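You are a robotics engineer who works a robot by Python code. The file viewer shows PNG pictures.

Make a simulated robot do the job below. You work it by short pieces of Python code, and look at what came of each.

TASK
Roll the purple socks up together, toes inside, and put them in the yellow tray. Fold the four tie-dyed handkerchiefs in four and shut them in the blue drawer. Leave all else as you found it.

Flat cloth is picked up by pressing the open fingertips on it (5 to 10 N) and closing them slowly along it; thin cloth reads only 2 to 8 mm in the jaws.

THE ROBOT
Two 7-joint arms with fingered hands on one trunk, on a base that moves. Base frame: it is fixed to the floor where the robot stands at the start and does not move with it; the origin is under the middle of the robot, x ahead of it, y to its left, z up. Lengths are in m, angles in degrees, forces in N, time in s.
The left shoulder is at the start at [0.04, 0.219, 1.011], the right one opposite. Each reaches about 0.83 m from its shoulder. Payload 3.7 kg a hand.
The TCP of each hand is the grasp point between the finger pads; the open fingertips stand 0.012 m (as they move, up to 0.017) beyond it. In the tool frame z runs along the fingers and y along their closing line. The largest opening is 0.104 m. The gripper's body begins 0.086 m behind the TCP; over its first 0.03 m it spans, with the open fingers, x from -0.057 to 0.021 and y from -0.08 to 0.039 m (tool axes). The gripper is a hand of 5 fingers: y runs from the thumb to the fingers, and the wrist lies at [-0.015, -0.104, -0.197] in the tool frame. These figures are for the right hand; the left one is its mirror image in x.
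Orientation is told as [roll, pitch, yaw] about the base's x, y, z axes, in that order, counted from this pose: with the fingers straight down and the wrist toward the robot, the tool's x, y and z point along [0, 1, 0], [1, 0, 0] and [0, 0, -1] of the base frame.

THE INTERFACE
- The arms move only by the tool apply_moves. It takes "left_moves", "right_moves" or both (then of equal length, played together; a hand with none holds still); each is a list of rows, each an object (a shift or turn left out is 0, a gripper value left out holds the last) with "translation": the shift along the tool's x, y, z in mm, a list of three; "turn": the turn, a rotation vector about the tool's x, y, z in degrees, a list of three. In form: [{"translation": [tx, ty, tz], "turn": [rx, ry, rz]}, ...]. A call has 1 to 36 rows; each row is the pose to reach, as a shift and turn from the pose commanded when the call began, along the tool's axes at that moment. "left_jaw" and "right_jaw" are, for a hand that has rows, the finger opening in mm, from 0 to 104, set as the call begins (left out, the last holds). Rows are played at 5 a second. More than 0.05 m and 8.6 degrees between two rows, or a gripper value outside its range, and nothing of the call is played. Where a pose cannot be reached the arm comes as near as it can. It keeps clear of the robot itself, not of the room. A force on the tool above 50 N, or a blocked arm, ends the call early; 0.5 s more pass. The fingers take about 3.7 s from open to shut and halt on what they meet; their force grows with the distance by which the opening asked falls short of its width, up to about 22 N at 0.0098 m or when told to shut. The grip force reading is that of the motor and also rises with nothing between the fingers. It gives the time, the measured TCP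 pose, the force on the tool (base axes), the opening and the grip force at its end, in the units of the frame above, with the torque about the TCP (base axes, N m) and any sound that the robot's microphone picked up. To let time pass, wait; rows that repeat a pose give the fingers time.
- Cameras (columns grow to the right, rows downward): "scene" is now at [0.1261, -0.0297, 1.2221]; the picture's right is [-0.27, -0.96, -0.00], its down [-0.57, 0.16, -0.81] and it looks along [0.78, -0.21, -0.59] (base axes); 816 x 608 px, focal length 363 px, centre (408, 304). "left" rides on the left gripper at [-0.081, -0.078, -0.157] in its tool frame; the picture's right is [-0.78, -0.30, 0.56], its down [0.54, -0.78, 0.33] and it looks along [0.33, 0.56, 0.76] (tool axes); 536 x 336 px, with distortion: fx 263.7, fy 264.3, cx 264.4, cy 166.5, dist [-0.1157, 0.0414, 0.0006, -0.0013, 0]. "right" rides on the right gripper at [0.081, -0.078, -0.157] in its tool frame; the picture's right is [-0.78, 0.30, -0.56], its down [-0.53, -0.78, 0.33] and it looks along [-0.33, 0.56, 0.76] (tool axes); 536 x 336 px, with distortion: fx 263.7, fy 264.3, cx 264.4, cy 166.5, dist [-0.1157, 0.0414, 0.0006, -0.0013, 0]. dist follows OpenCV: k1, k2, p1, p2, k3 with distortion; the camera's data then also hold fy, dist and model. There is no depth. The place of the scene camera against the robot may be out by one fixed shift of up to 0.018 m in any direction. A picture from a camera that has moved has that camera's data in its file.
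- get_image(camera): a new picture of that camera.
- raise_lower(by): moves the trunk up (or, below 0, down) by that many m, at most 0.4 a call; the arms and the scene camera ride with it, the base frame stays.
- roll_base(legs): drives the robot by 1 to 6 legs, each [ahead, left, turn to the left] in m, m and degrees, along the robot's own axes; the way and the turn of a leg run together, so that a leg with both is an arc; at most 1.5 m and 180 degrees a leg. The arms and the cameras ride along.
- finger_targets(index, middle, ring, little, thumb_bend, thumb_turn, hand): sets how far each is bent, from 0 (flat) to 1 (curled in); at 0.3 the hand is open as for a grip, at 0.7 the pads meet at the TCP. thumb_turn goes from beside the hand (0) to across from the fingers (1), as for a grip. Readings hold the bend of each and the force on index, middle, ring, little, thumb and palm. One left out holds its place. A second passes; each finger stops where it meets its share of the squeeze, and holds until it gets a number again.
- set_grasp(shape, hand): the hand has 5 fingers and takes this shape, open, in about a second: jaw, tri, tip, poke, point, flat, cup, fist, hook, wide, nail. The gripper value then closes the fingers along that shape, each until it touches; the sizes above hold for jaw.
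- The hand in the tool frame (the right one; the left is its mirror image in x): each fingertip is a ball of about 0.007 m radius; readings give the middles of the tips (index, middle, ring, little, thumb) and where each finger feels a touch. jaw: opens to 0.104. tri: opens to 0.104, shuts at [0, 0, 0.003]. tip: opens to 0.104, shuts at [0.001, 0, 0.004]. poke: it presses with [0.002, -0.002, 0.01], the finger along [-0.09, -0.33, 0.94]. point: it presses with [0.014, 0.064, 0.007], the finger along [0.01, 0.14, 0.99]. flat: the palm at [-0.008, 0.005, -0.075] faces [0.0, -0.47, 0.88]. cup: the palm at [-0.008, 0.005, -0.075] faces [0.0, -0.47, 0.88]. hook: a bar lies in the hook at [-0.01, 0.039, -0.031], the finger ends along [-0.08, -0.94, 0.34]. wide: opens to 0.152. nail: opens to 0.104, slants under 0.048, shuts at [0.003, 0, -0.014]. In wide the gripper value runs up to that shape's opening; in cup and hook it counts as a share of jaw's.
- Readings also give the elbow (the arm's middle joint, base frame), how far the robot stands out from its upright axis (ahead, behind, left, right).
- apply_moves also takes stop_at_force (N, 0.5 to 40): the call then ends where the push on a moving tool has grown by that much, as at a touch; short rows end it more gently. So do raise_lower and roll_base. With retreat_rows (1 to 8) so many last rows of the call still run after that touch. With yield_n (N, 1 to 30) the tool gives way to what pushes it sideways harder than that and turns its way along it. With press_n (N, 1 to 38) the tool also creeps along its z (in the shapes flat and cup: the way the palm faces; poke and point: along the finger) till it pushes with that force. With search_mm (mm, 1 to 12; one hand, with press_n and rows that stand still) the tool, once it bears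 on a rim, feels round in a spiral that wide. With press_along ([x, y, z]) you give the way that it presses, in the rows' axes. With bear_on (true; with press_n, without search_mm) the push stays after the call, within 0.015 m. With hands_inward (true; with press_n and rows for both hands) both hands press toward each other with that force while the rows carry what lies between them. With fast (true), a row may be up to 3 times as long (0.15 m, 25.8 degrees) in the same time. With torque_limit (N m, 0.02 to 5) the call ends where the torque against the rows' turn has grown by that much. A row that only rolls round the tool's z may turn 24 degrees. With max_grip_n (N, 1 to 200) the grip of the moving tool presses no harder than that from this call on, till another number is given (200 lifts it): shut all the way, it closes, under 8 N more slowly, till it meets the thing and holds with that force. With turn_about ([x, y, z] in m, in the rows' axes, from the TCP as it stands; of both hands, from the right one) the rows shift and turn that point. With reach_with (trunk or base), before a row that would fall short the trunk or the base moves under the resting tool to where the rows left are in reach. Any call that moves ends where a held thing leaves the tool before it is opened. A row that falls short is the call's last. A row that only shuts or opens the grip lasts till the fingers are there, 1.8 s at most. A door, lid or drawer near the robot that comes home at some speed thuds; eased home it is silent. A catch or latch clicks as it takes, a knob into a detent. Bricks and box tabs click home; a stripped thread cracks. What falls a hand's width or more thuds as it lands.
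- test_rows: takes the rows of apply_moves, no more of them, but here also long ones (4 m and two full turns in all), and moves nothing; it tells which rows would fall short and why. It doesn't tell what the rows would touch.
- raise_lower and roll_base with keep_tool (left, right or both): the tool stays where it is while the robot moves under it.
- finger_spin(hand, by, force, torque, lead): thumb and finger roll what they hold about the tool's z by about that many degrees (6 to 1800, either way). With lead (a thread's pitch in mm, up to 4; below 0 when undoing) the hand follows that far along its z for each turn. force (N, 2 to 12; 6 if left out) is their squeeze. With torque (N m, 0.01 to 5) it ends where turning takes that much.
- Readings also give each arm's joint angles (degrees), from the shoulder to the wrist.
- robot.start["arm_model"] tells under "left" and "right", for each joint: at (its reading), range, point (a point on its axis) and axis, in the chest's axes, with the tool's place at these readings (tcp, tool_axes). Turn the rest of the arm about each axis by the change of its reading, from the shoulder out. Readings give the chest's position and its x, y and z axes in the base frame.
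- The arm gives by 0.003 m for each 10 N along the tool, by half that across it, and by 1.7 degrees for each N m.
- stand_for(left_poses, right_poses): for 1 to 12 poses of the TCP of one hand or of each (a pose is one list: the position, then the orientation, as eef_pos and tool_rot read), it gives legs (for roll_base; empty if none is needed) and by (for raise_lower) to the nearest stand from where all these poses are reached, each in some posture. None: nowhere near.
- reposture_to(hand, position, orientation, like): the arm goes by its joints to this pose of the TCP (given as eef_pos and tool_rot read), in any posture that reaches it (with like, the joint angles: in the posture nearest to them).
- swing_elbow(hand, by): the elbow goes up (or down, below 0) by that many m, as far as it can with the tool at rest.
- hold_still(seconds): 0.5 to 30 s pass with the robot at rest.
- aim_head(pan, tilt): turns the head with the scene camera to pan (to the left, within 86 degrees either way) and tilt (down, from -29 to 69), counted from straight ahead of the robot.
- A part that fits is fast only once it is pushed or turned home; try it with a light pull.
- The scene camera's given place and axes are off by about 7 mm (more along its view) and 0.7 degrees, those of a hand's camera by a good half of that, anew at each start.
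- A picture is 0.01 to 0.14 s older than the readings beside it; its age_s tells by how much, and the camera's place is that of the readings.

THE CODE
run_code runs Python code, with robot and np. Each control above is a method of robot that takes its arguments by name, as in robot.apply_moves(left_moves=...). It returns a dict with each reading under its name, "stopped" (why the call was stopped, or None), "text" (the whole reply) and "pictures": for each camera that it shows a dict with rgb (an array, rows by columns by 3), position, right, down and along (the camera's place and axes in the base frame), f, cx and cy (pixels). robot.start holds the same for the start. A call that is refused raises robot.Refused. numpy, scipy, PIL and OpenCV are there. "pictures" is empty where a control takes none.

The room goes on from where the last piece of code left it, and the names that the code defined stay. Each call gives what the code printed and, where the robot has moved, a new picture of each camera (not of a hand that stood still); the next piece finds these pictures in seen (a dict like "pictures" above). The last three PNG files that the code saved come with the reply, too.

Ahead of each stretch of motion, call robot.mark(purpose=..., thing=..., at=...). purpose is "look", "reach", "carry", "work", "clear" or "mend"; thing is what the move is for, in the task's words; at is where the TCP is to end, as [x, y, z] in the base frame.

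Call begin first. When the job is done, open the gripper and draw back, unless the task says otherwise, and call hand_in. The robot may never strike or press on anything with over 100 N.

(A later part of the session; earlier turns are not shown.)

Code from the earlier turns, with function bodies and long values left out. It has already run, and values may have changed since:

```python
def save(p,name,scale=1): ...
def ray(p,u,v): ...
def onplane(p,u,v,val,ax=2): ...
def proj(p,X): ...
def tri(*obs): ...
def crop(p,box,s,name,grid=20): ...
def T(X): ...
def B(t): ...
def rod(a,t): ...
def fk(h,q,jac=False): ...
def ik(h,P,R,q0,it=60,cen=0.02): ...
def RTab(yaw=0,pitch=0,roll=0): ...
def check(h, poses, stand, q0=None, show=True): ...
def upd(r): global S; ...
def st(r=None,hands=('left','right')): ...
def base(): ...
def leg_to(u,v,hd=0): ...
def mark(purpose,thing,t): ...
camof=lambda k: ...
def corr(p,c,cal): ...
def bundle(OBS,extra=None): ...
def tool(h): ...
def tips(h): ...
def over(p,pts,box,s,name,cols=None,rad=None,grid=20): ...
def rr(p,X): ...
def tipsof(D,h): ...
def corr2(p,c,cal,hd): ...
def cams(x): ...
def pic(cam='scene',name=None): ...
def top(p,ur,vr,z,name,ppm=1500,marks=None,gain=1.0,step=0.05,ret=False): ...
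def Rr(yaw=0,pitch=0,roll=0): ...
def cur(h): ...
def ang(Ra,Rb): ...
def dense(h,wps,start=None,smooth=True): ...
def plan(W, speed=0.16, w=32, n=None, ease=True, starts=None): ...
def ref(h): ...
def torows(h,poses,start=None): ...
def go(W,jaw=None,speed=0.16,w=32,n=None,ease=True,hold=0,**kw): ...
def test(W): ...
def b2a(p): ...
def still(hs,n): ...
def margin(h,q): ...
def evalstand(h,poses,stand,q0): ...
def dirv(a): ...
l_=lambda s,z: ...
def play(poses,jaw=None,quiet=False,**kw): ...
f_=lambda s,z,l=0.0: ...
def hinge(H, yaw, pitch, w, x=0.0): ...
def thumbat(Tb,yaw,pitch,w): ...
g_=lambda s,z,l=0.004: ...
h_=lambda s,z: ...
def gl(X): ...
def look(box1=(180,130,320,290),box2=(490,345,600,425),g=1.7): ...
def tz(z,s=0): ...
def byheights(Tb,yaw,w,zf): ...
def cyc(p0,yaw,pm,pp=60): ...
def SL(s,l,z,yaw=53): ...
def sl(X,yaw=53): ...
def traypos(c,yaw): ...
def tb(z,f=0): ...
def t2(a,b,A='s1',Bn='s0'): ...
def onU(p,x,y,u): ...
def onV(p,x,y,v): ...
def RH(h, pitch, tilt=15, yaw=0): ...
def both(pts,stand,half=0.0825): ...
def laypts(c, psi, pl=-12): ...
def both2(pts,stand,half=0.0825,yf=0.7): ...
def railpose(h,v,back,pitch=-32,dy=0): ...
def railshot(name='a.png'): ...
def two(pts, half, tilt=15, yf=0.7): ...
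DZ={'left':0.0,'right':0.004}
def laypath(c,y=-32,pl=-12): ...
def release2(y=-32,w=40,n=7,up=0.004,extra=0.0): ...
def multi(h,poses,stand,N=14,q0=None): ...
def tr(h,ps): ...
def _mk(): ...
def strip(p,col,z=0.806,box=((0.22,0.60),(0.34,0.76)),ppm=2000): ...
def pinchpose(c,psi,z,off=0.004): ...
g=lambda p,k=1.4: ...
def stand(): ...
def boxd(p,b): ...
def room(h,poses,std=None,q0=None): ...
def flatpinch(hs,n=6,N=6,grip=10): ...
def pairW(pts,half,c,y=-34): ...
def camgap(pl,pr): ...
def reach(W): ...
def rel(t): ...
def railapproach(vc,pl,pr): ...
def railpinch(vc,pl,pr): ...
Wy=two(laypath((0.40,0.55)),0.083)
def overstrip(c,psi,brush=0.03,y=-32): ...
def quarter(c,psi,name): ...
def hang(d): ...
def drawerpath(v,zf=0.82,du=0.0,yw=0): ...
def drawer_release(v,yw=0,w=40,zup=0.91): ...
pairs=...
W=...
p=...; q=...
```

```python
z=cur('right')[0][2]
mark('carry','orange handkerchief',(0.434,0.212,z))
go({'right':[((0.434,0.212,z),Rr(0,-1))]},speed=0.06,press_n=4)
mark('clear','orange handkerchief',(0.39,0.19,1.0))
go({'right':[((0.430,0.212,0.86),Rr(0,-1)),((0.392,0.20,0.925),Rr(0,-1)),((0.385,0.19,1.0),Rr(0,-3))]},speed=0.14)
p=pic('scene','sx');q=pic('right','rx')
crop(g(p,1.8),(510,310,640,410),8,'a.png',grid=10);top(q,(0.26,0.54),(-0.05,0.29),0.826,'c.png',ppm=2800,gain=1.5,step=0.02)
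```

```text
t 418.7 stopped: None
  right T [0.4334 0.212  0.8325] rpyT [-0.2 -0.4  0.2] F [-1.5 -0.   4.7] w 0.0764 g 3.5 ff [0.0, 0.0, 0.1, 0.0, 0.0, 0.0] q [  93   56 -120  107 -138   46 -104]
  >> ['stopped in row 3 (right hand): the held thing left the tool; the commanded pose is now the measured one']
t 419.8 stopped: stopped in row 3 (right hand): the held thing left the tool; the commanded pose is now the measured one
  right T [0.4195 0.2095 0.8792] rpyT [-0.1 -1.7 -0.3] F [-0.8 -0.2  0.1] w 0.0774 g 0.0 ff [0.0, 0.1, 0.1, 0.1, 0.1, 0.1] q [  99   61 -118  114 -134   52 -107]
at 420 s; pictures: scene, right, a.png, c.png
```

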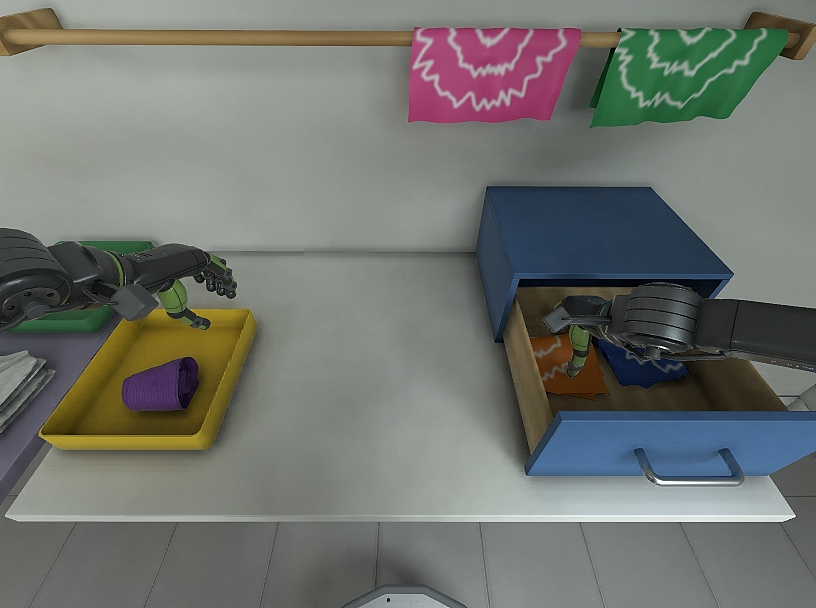

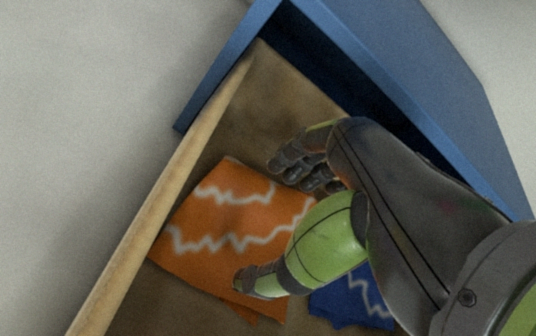

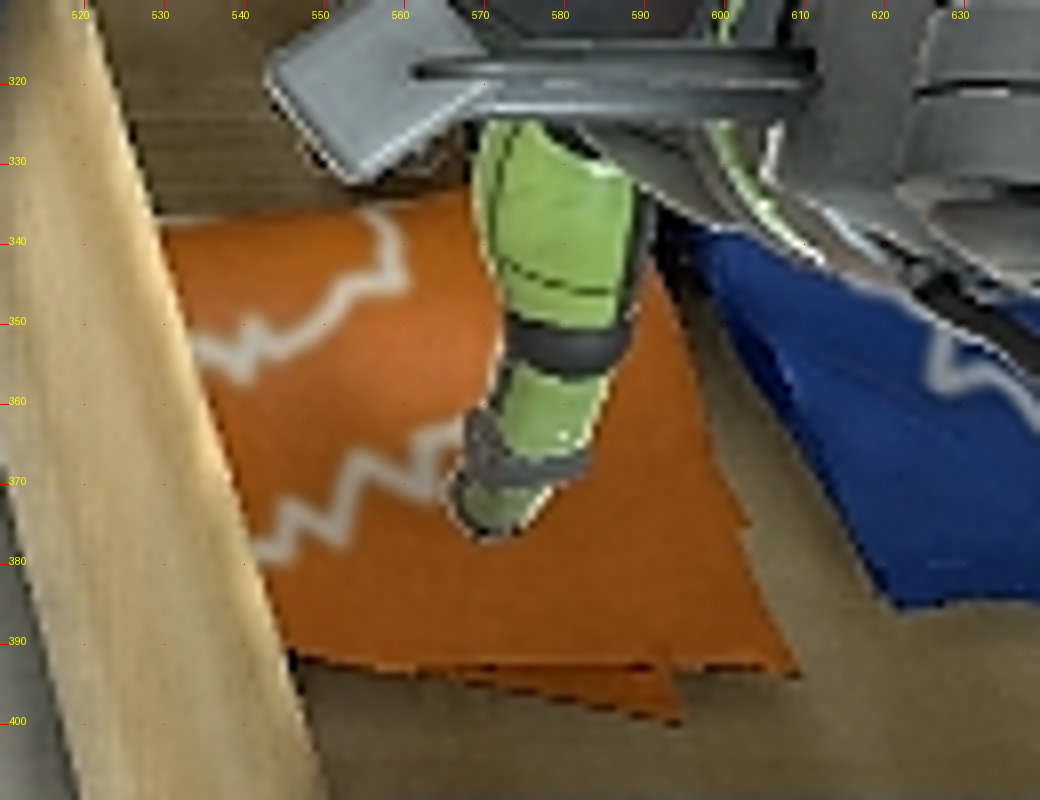

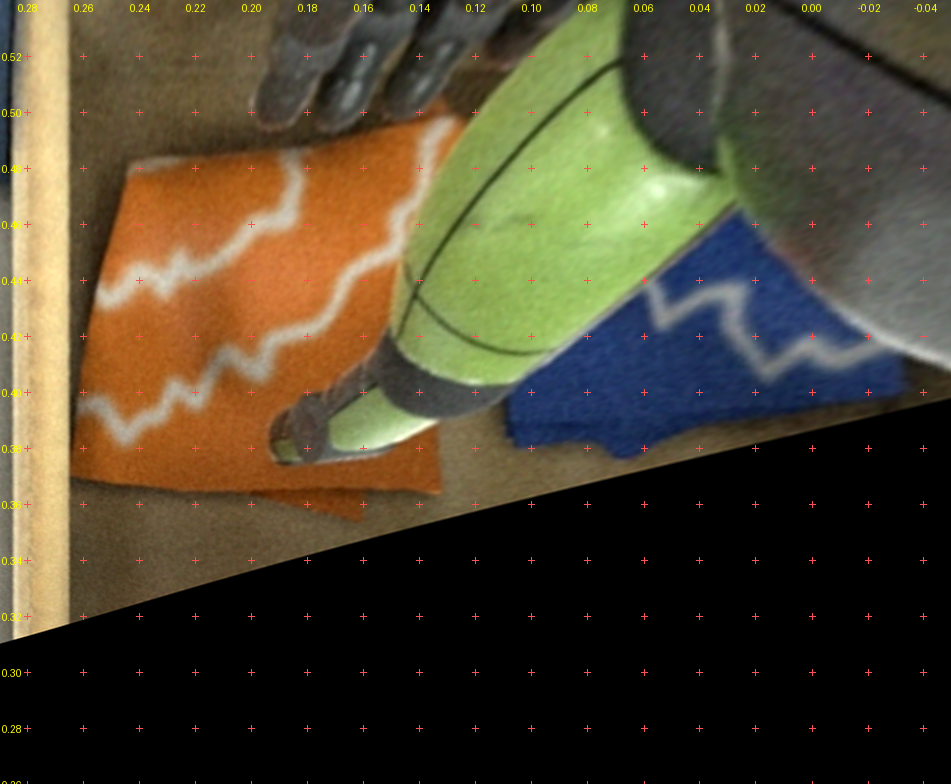

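```python
DZ['right']=0.001
vc,pl,pr=0.356,-37,-37
vl,vr=vc+0.0815,vc-0.0815
W={'left':[((0.42,0.73,1.02),RH('left',-14,3,-17)),((0.44,0.66,1.13),RH('left',-20,7,-10)),((0.51,0.50,1.275),RH('left',-30,13,-3)),((0.585,vl,1.32),RH('left',pl)),railpose('left',vl,0.055,pl)],
   'right':[((0.39,0.21,0.96),Rr(0,-3)),((0.40,0.225,1.12),RH('right',-14,6)),((0.50,0.26,1.275),RH('right',-29,13)),((0.585,vr,1.32),RH('right',pr)),railpose('right',vr,0.055,pr)]}
Wg={h:[railpose(h,vc+s*0.0815,-0.002,p_),railpose(h,vc+s*0.0815,0.038,p_)] for h,s,p_ in(('left',1,pl),('right',-1,pr))}
Wl=two([((0.636,vc,1.335),0,-35),((0.603,vc,1.365),0,-34),((0.555,vc+0.02,1.33),0,-32),((0.52,vc+0.09,1.23),-3,-27),((0.505,0.505,1.12),-12,-22)],0.082)
print([float(camgap(a,b)) for a,b in zip(W['left']+Wg['left'],W['right']+Wg['right'])])
if reach({h:W[h]+Wg[h]+Wl[h]+Wy[h] for h in W}):
    mark('reach','pink handkerchief',railpose('right',vr,0,pr)[0])
    go(W,jaw={'left':46,'right':46},speed=0.22)
    railshot()
```

```text
[0.346, 0.274, 0.101, 0.028, 0.028, 0.028, 0.028]
every row is in reach
t 424.5 stopped: None
  left T [0.6348 0.4394 1.3068] rpyT [-15.1 -37.   -0.1] F [-0.2  0.3 -0.2] w 0.0439 g 0.1 ff [0.1, 0.1, 0.0, 0.1, 0.0, 0.0] q [ 106    4  -66   53 -139   58 -126]
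  right T [0.6387 0.2755 1.305 ] rpyT [ 14.8 -37.    0.1] F [-1.3  0.5  0.8] w 0.046 g 0.0 ff [0.0, 0.0, 0.0, 0.1, 0.0, 0.0] q [ 119   36  -95   65 -103   39 -140]
at 424 s; pictures: scene, right, left, a.png
```

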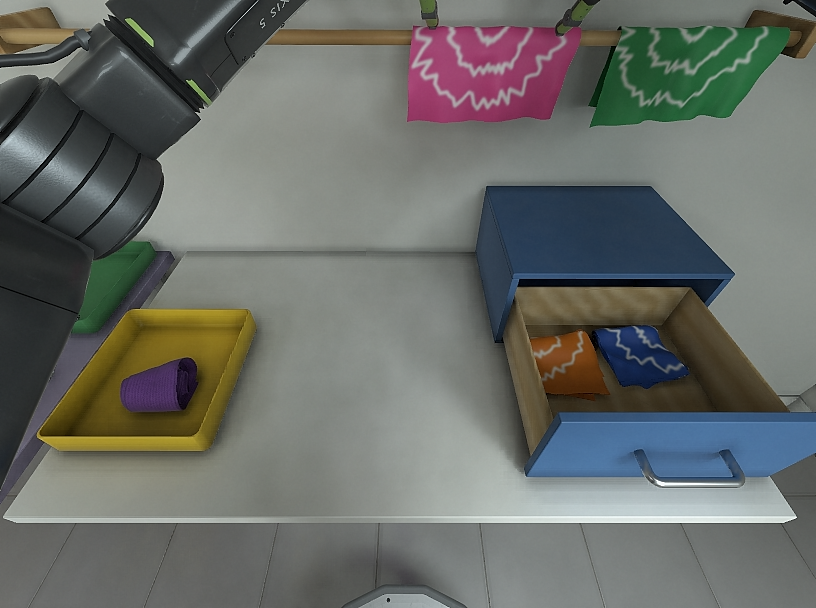

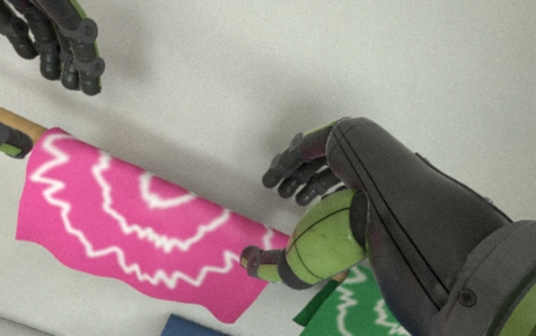

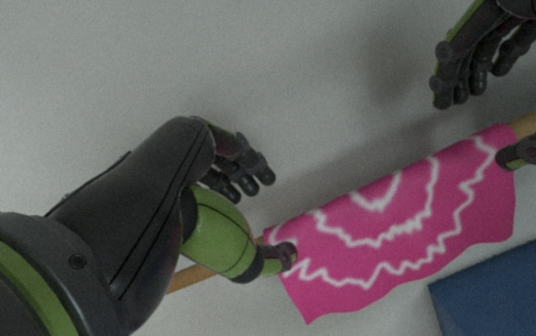

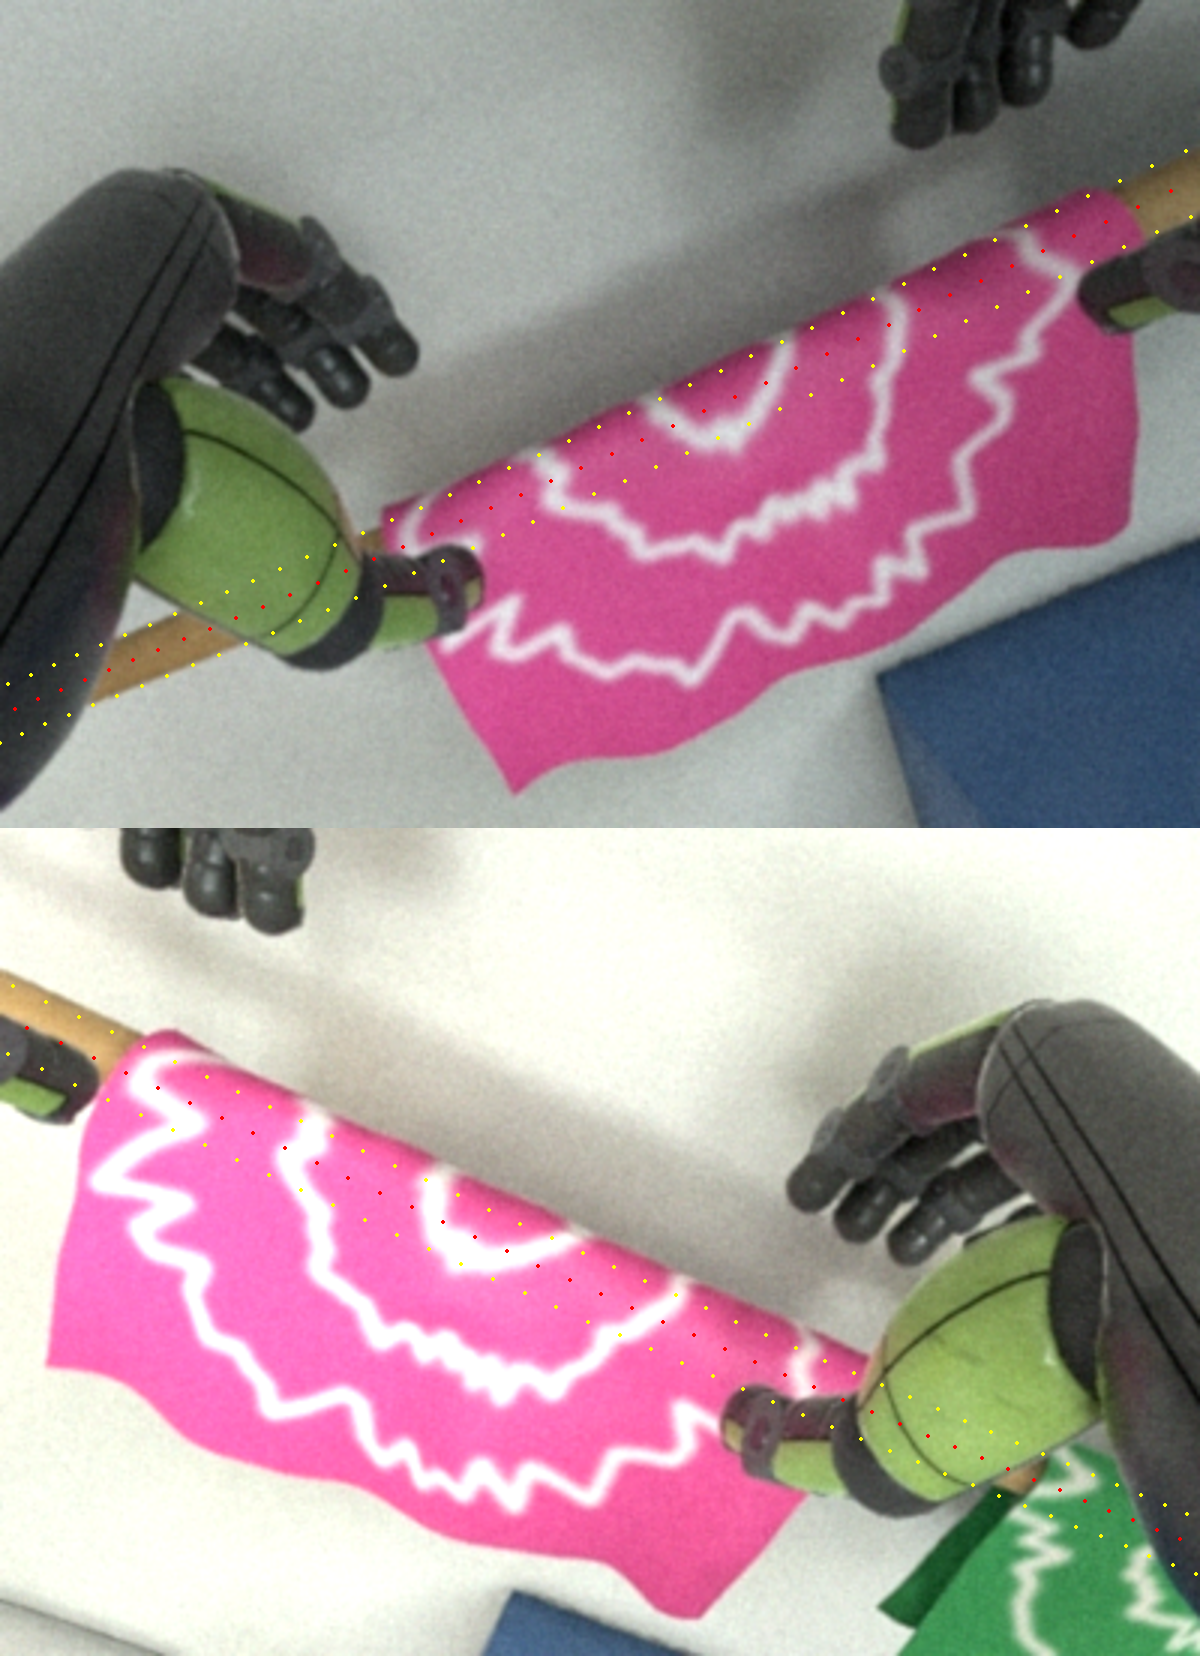

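```python
def railpinch(vc,pl,pr,dl=0.0015,dr=0.0028):
    HS=(('left',1,pl,dl),('right',-1,pr,dr))
    go({h:[railpose(h,vc+s*0.0815,-0.002,p_,d_)] for h,s,p_,d_ in HS},speed=0.08,quiet=True)
    play(still(['left','right'],5),jaw={'left':0,'right':0},max_grip_n=10)
    backs=list(np.linspace(0.0005,0.006,3))+list(np.linspace(0.0075,0.024,14))+[0.026,0.029,0.033,0.038]
    play({h:[railpose(h,vc+s*0.0815,b,p_,d_) for b in backs] for h,s,p_,d_ in HS})
railpinch(vc-0.001,pl,pr)
```

```text
t 430.1 stopped: None
  left T [0.6695 0.4379 1.264 ] rpyT [-14.9 -37.2  -0.4] F [1.2 0.2 3. ] w 0.0097 g 10.6 ff [0.0, 0.1, 3.4, 1.5, 0.2, 0.1] q [ 102    1  -68   46 -140   51 -127]
  right T [0.676  0.274  1.2623] rpyT [ 14.8 -37.1   0.2] F [ 3.2 -0.3  3. ] w 0.0054 g 9.9 ff [0.2, 0.0, 0.1, 0.0, 0.3, 0.1] q [ 113   33  -95   58 -102   34 -143]
t 434.7 stopped: None
  left T [0.65   0.437  1.2919] rpyT [-15.  -37.2  -0.1] F [-0.2  0.  -0.2] w 0.0036 g 10.1 ff [0.1, 0.0, 0.0, 0.0, 0.0, 0.1] q [ 105    2  -67   50 -139   55 -126]
  right T [0.6506 0.2739 1.2927] rpyT [ 14.8 -37.    0.1] F [-1.   0.1  0.7] w 0.0032 g 10.6 ff [0.0, 0.0, 0.0, 0.1, 0.0, 0.0] q [ 117   35  -95   63 -103   38 -141]
at 435 s; pictures: scene, right, left
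```

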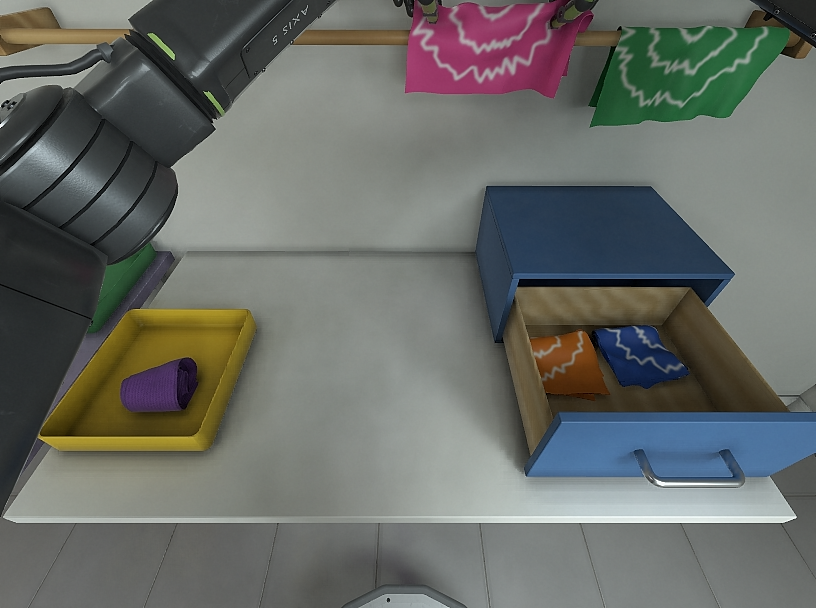

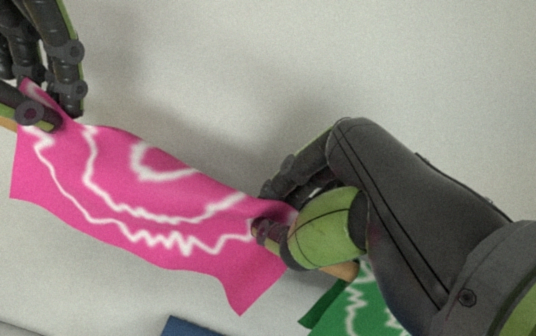

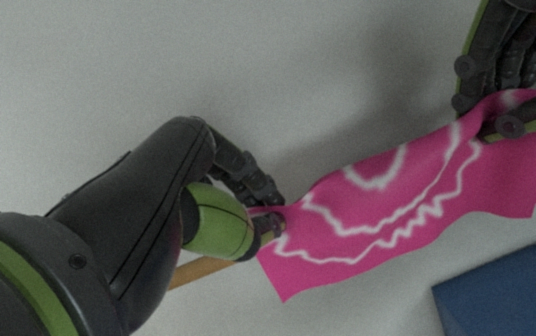

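```python
Wl=two([((0.636,vc,1.335),0,-35),((0.603,vc,1.365),0,-34),((0.555,vc+0.02,1.33),0,-32),((0.52,vc+0.09,1.23),-3,-27),((0.502,0.495,1.11),-13,-22)],0.082)
DZ['right']=0.004
Wy=two(laypath((0.41,0.545)),0.083)
Wa={h:Wl[h]+Wy[h] for h in Wl}
if reach(Wa):
    mark('carry','pink handkerchief',Wy['right'][-1][0])
    r=go(Wa,speed=0.145)
    p=pic('scene','sx');q=pic('right','rx');l=pic('left','lx')
```

```text
every row is in reach
t 443.0 stopped: None
  left T [0.4152 0.6411 0.8177] rpyT [-15.1 -12.2 -22.4] F [-0.1 -0.3  0. ] w 0.0036 g 10.4 ff [0.0, 0.0, 0.0, 0.0, 0.0, 0.0] q [  49   58  -73  107 -132   29 -140]
  right T [0.3247 0.5007 0.8228] rpyT [ 15.  -12.  -22.5] F [-0.7  0.2  0.5] w 0.003 g 10.1 ff [0.0, 0.0, 0.1, 0.1, 0.0, 0.1] q [  80    7 -118  116 -155  100  -34]
at 443 s; pictures: scene, right, left
```

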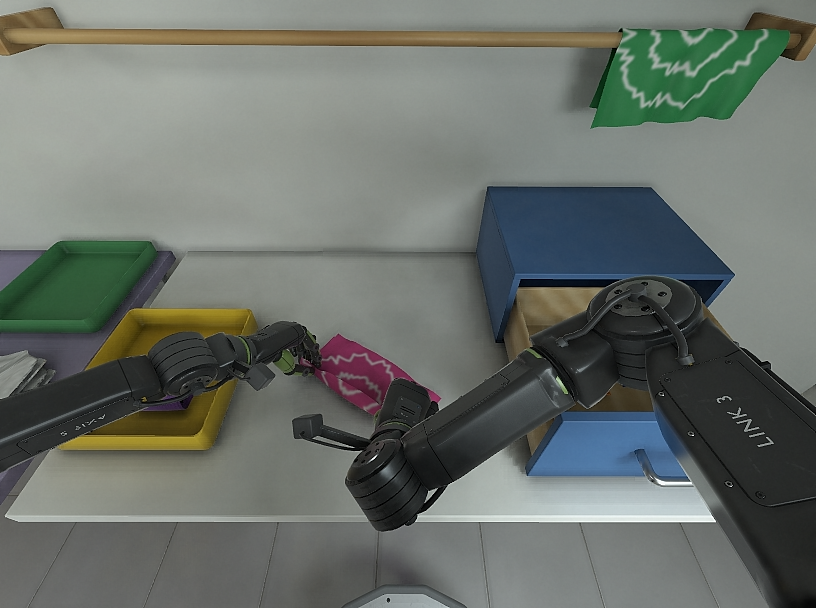

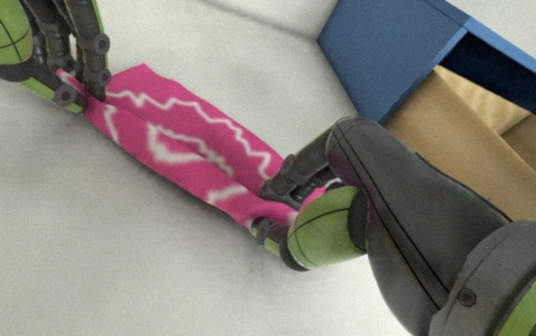

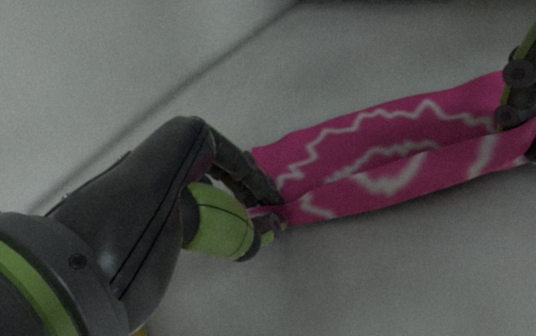

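```python
def overstrip(c,psi,brush=0.028,y=-32):
    Pl,Rl=ref('left');Pr,Rr_=ref('right');d=dirv(y)
    return {'left':[(Pl-d*brush+[0,0,0.003],Rl),(Pl-d*(brush+0.012)+[0,0.005,0.045],Rl),((0.385,0.725,0.94),RH('left',-12,6,-20)),((0.41,0.75,0.98),RH('left',-12,1,-20))],
       'right':[(Pr-d*0.018+[0,0,0.006],Rr_),(Pr-d*0.012+[0.0,0,0.05],RH('right',-9,11,-8)),((0.5*(Pr[0]+c[0])+0.01,0.5*(Pr[1]+c[1]),0.90),RH('right',-3,4,24)),((c[0],c[1],0.885),Rr(psi,0))]}
mark('clear','pink handkerchief',(0.30,0.51,0.88))
release2()
W=overstrip((0.385,0.555),58)
if reach(W):
    mark('reach','pink handkerchief',(0.385,0.555,0.815))
    go(W,jaw={'right':64},speed=0.16,w=38)
    p=pic('scene','sx');q=pic('right','rx');l=pic('left','lx')
    top(q,(0.22,0.54),(0.40,0.74),0.807,'a.png',ppm=2600,gain=1.0,step=0.02);top(p,(0.22,0.54),(0.40,0.74),0.805,'b.png',ppm=2600,gain=1.2,step=0.02);top(l,(0.22,0.54),(0.40,0.74),0.804,'c.png',ppm=2600,gain=1.4,step=0.02)
```

```text
t 444.8 stopped: None
  left T [0.3987 0.6522 0.826 ] rpyT [-15.1 -12.2 -22.4] F [-0.  -0.2 -0.6] w 0.0389 g 0.1 ff [0.0, 0.1, 0.0, 0.0, 0.0, 0.1] q [  48   62  -72  111 -132   29 -139]
  right T [0.3086 0.5111 0.831 ] rpyT [ 15.  -12.  -22.5] F [-0.6  0.1  0.4] w 0.0398 g 0.0 ff [0.0, 0.0, 0.0, 0.1, 0.1, 0.0] q [  79    4 -116  117 -153  104  -33]
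every row is in reach
t 448.2 stopped: None
  left T [0.4115 0.7509 0.9793] rpyT [ -1.  -12.2 -20.1] F [-0.1 -0.3 -0.2] w 0.0389 g 0.1 ff [0.1, 0.0, 0.0, 0.0, 0.0, 0.0] q [  65   75  -63  120 -116   50 -150]
  right T [0.3846 0.5556 0.8855] rpyT [-0.2 -0.2 57.9] F [-0.4 -0.1  0.1] w 0.0643 g 0.1 ff [0.1, 0.0, 0.0, 0.0, 0.0, 0.0] q [ 102   13 -119   97 -106   30 -141]
at 448 s; pictures: scene, right, left, a.png, b.png, c.png
```

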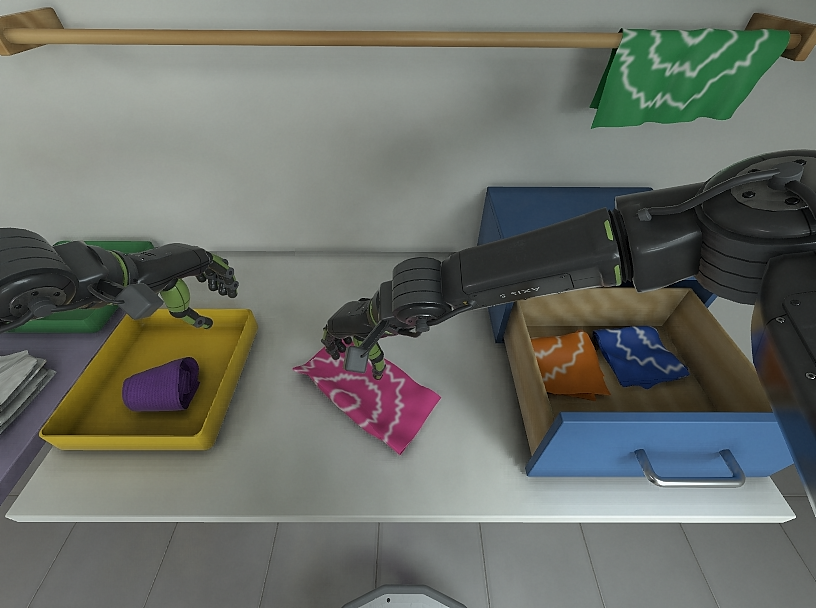

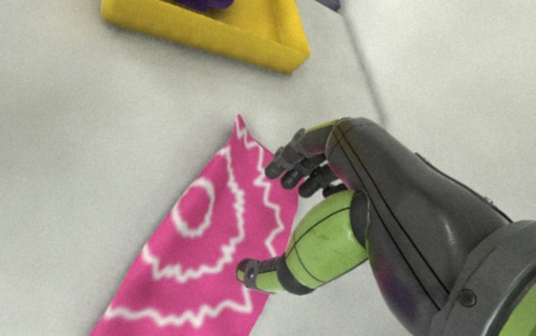

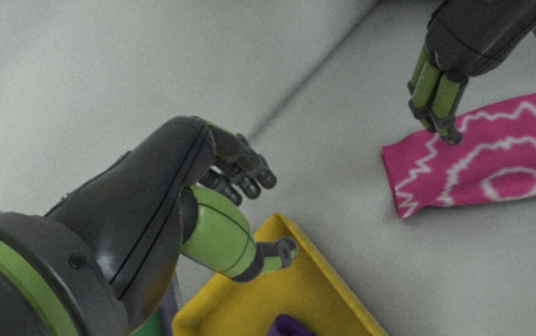

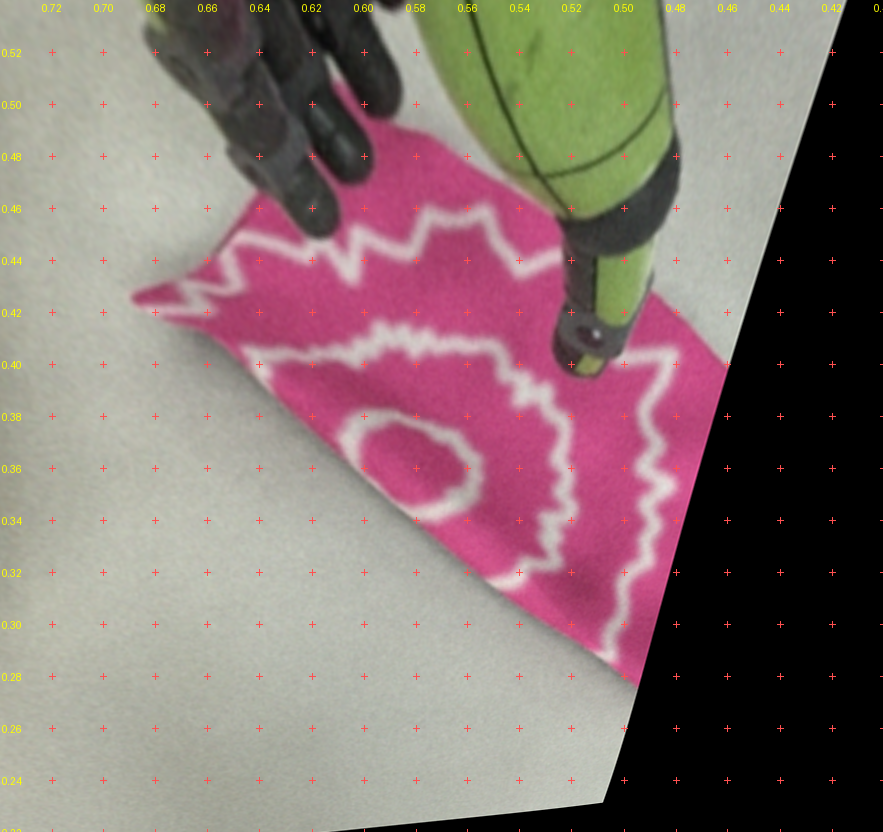

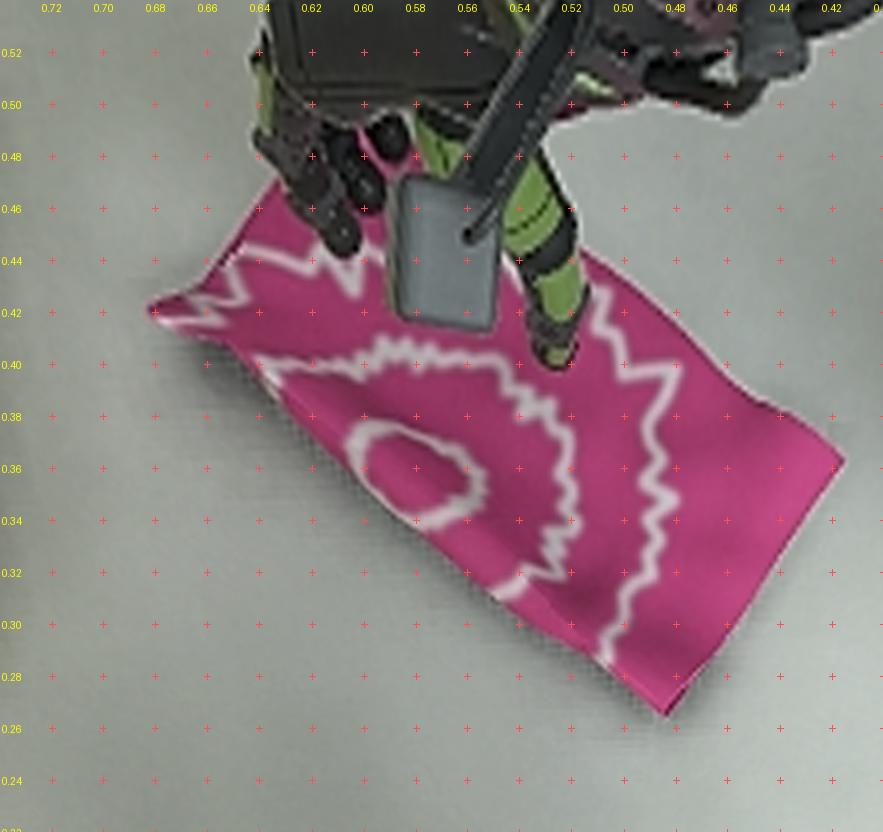

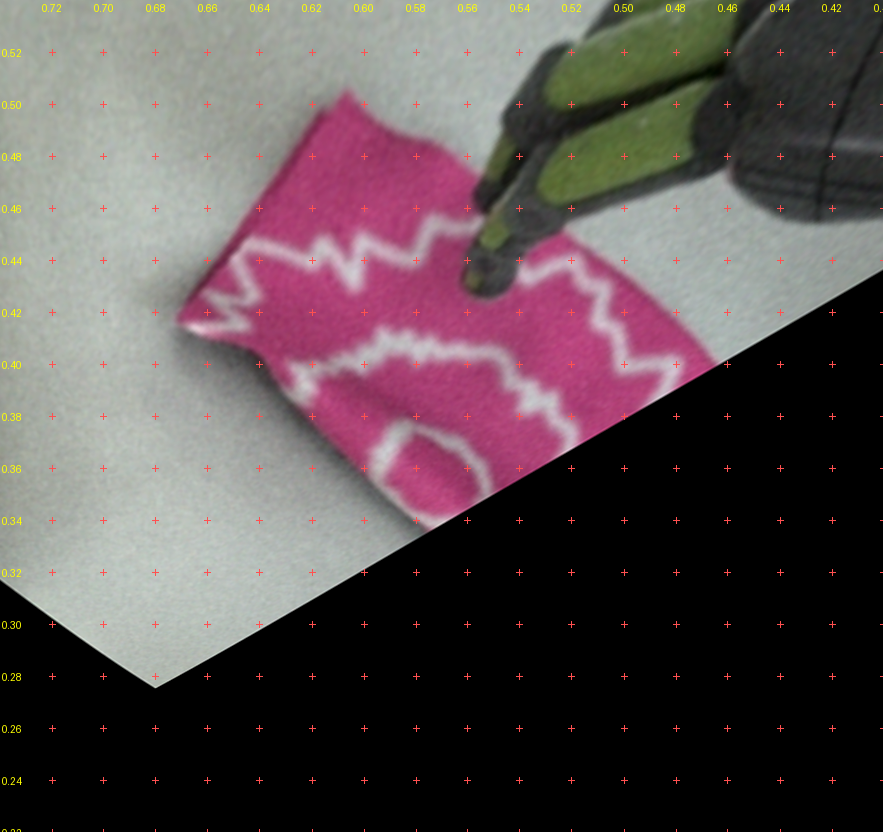

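```python
quarter((0.387,0.546),54.5,'pink handkerchief')
```

```text
every row is in reach
touch z {'right': np.float64(0.8154)}
t 454.5 stopped: None
  right T [0.3836 0.5502 0.8156] rpyT [-0.1 -0.1 54.6] F [-0.4  0.2  7.5] w 0.0 g 12.1 ff [0.0, 0.1, 0.0, 0.1, 0.0, 0.1] q [  92   12 -120   93 -122   30 -130]
t 457.3 stopped: None
  right T [0.3775 0.529  0.9715] rpyT [-0.1  1.3 44.4] F [-0.3 -0.1 -0.2] w 0.0 g 11.6 ff [0.1, 0.1, 0.0, 0.0, 0.1, 0.0] q [ 113   18 -114  105 -102   42 -127]
at 457 s; pictures: scene, right, a.png, b.png, c.png
```

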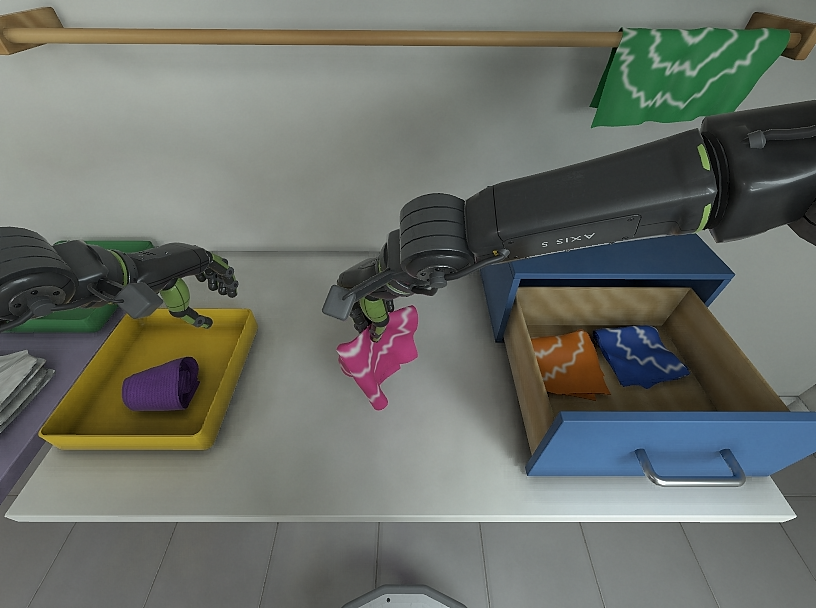

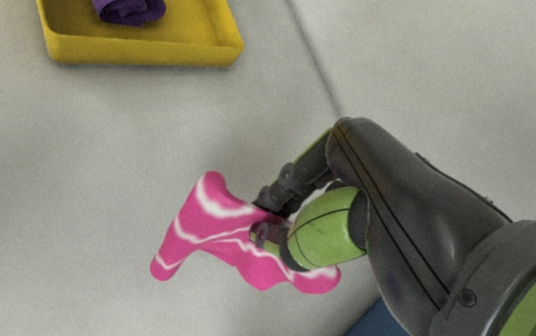

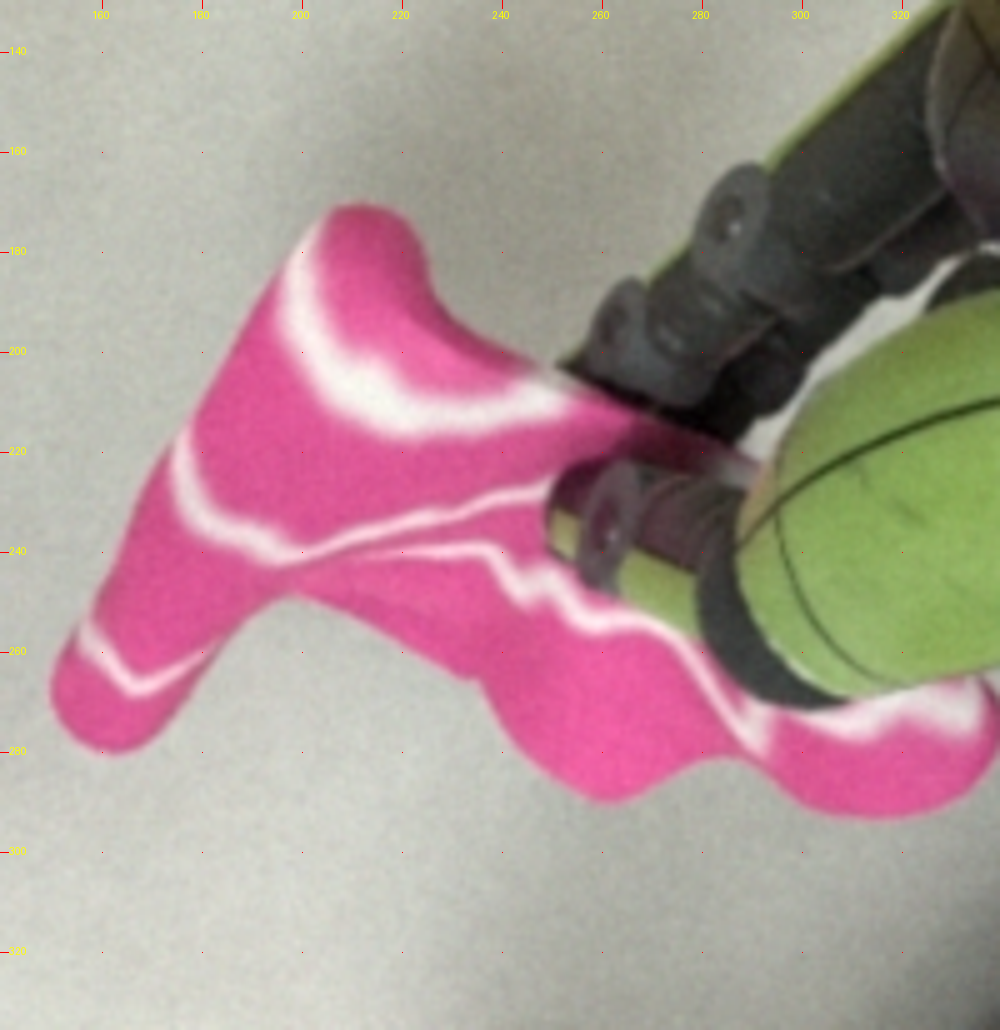

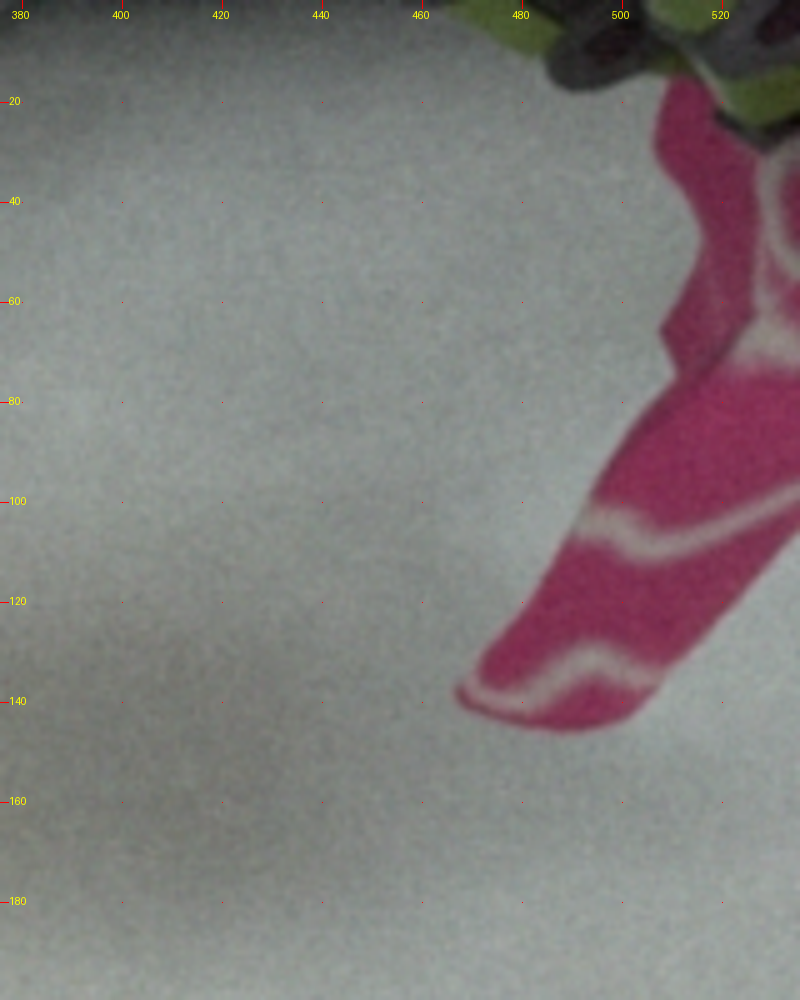

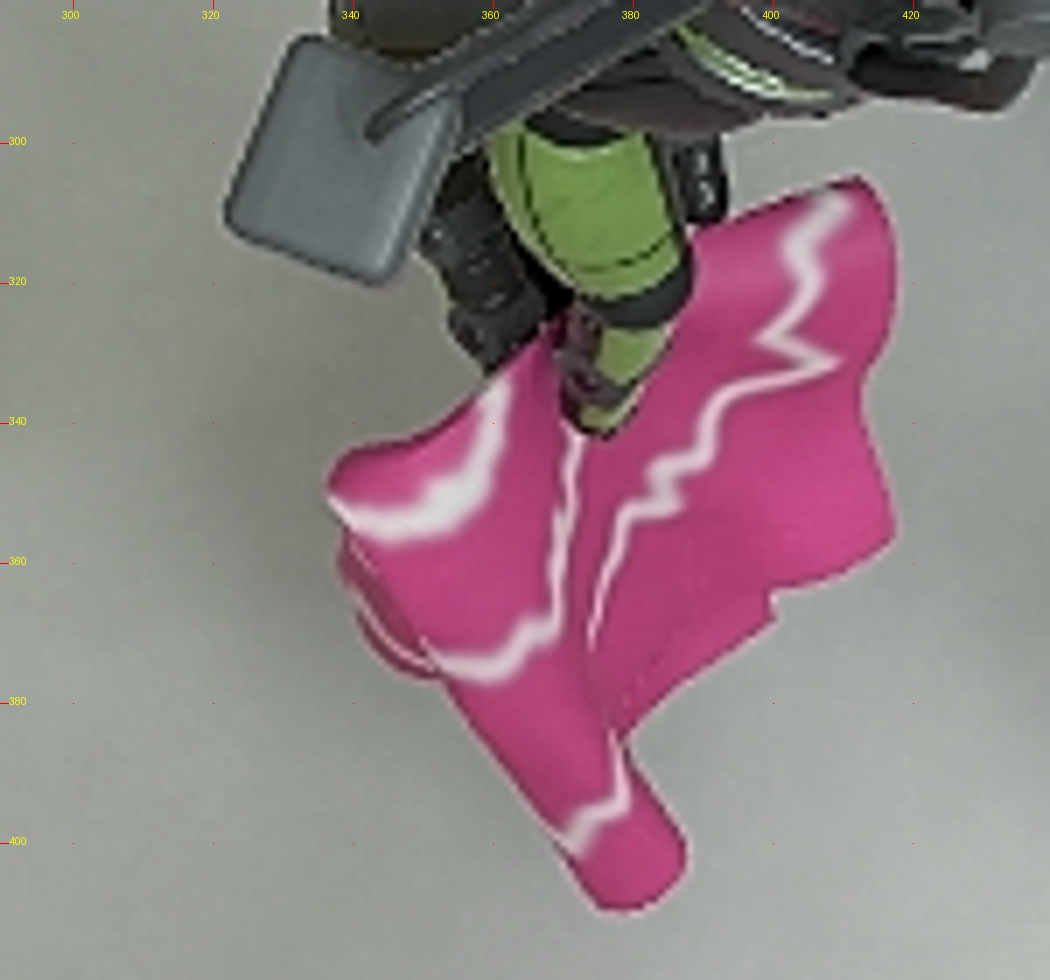

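```python
def frontpath(v,yw=6,zf=0.82):
    carry=[((0.378,0.45,1.05),Rr(33,4)),((0.362,0.33,1.085),Rr(18,10)),((0.347,v+0.035,1.08),Rr(2+yw,17)),((0.322,v,zf+0.19),Rr(yw,23)),((0.298,v,zf+0.143),Rr(yw,27))]
    lay=[((0.314,v,zf+0.118),Rr(yw,27)),((0.345,v,zf+0.086),Rr(yw,22)),((0.374,v,zf+0.054),Rr(yw,17)),((0.393,v,zf+0.031),Rr(yw,14))]
    return carry+lay
W=frontpath(0.052)
room('right',W)
if reach({'right':W}):
    mark('carry','pink handkerchief',W[-1][0])
    go({'right':W},speed=0.14)
    p=pic('scene','sx');q=pic('right','rx')
    crop(g(p,1.8),(590,315,730,425),8,'a.png',grid=10);top(q,(0.24,0.48),(-0.06,0.18),0.83,'c.png',ppm=3600,gain=1.3,step=0.02)
```

```text
right [0.378 0.45  1.05 ] marg 34 [ 110   33  -96  110  -96   65 -131] near cab [0.292, 0.194, 0.329, 0.179] elbow [0.22 0.11 1.25]
right [0.362 0.33  1.085] marg 30 [ 113   49  -92  113  -90   80 -132] near cab [0.322, 0.193, 0.316, 0.152] elbow [0.17 0.04 1.25]
right [0.347 0.087 1.08 ] marg 9 [ 109   75  -86  100  -87   91 -162] near cab [0.321, 0.192, 0.293, 0.148] elbow [ 0.05 -0.04  1.19]
right [0.322 0.052 1.01 ] marg 6 [  97   81  -84  101  -90   88 -166] near panel [0.185, 0.112, 0.179, 0.09] elbow [ 0.03 -0.05  1.17]
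right [0.298 0.052 0.963] marg 7 [  87   83  -82  104  -92   85 -165] near panel [0.154, 0.064, 0.131, 0.041] elbow [ 0.02 -0.05  1.16]
right [0.314 0.052 0.938] marg 6 [  82   81  -81  101  -93   82 -165] near panel [0.134, 0.062, 0.113, 0.039] elbow [ 0.03 -0.05  1.15]
right [0.345 0.052 0.906] marg 6 [  78   79  -82   98  -97   72 -166] near wallR [0.168, 0.058, 0.192, 0.035] elbow [ 0.04 -0.04  1.15]
right [0.374 0.052 0.874] marg 6 [  74   76  -83   95  -99   62 -166] near wallR [0.136, 0.037, 0.168, 0.029] elbow [ 0.05 -0.04  1.14]
right [0.393 0.052 0.851] marg 5 [  72   74  -85   91 -101   56 -166] near cab [0.124, 0.048, 0.112, 0.017] elbow [ 0.06 -0.04  1.13]
every row is in reach
t 464.8 stopped: None
  right T [0.3916 0.0497 0.8478] rpyT [-0.1 14.1  6. ] F [ 0.  -0.3  0.2] w 0.0 g 12.6 ff [0.1, 0.0, 0.1, 0.0, 0.1, 0.0] q [ 101   72 -121   92  -94   46 -164]
at 465 s; pictures: scene, right, a.png, c.png
```

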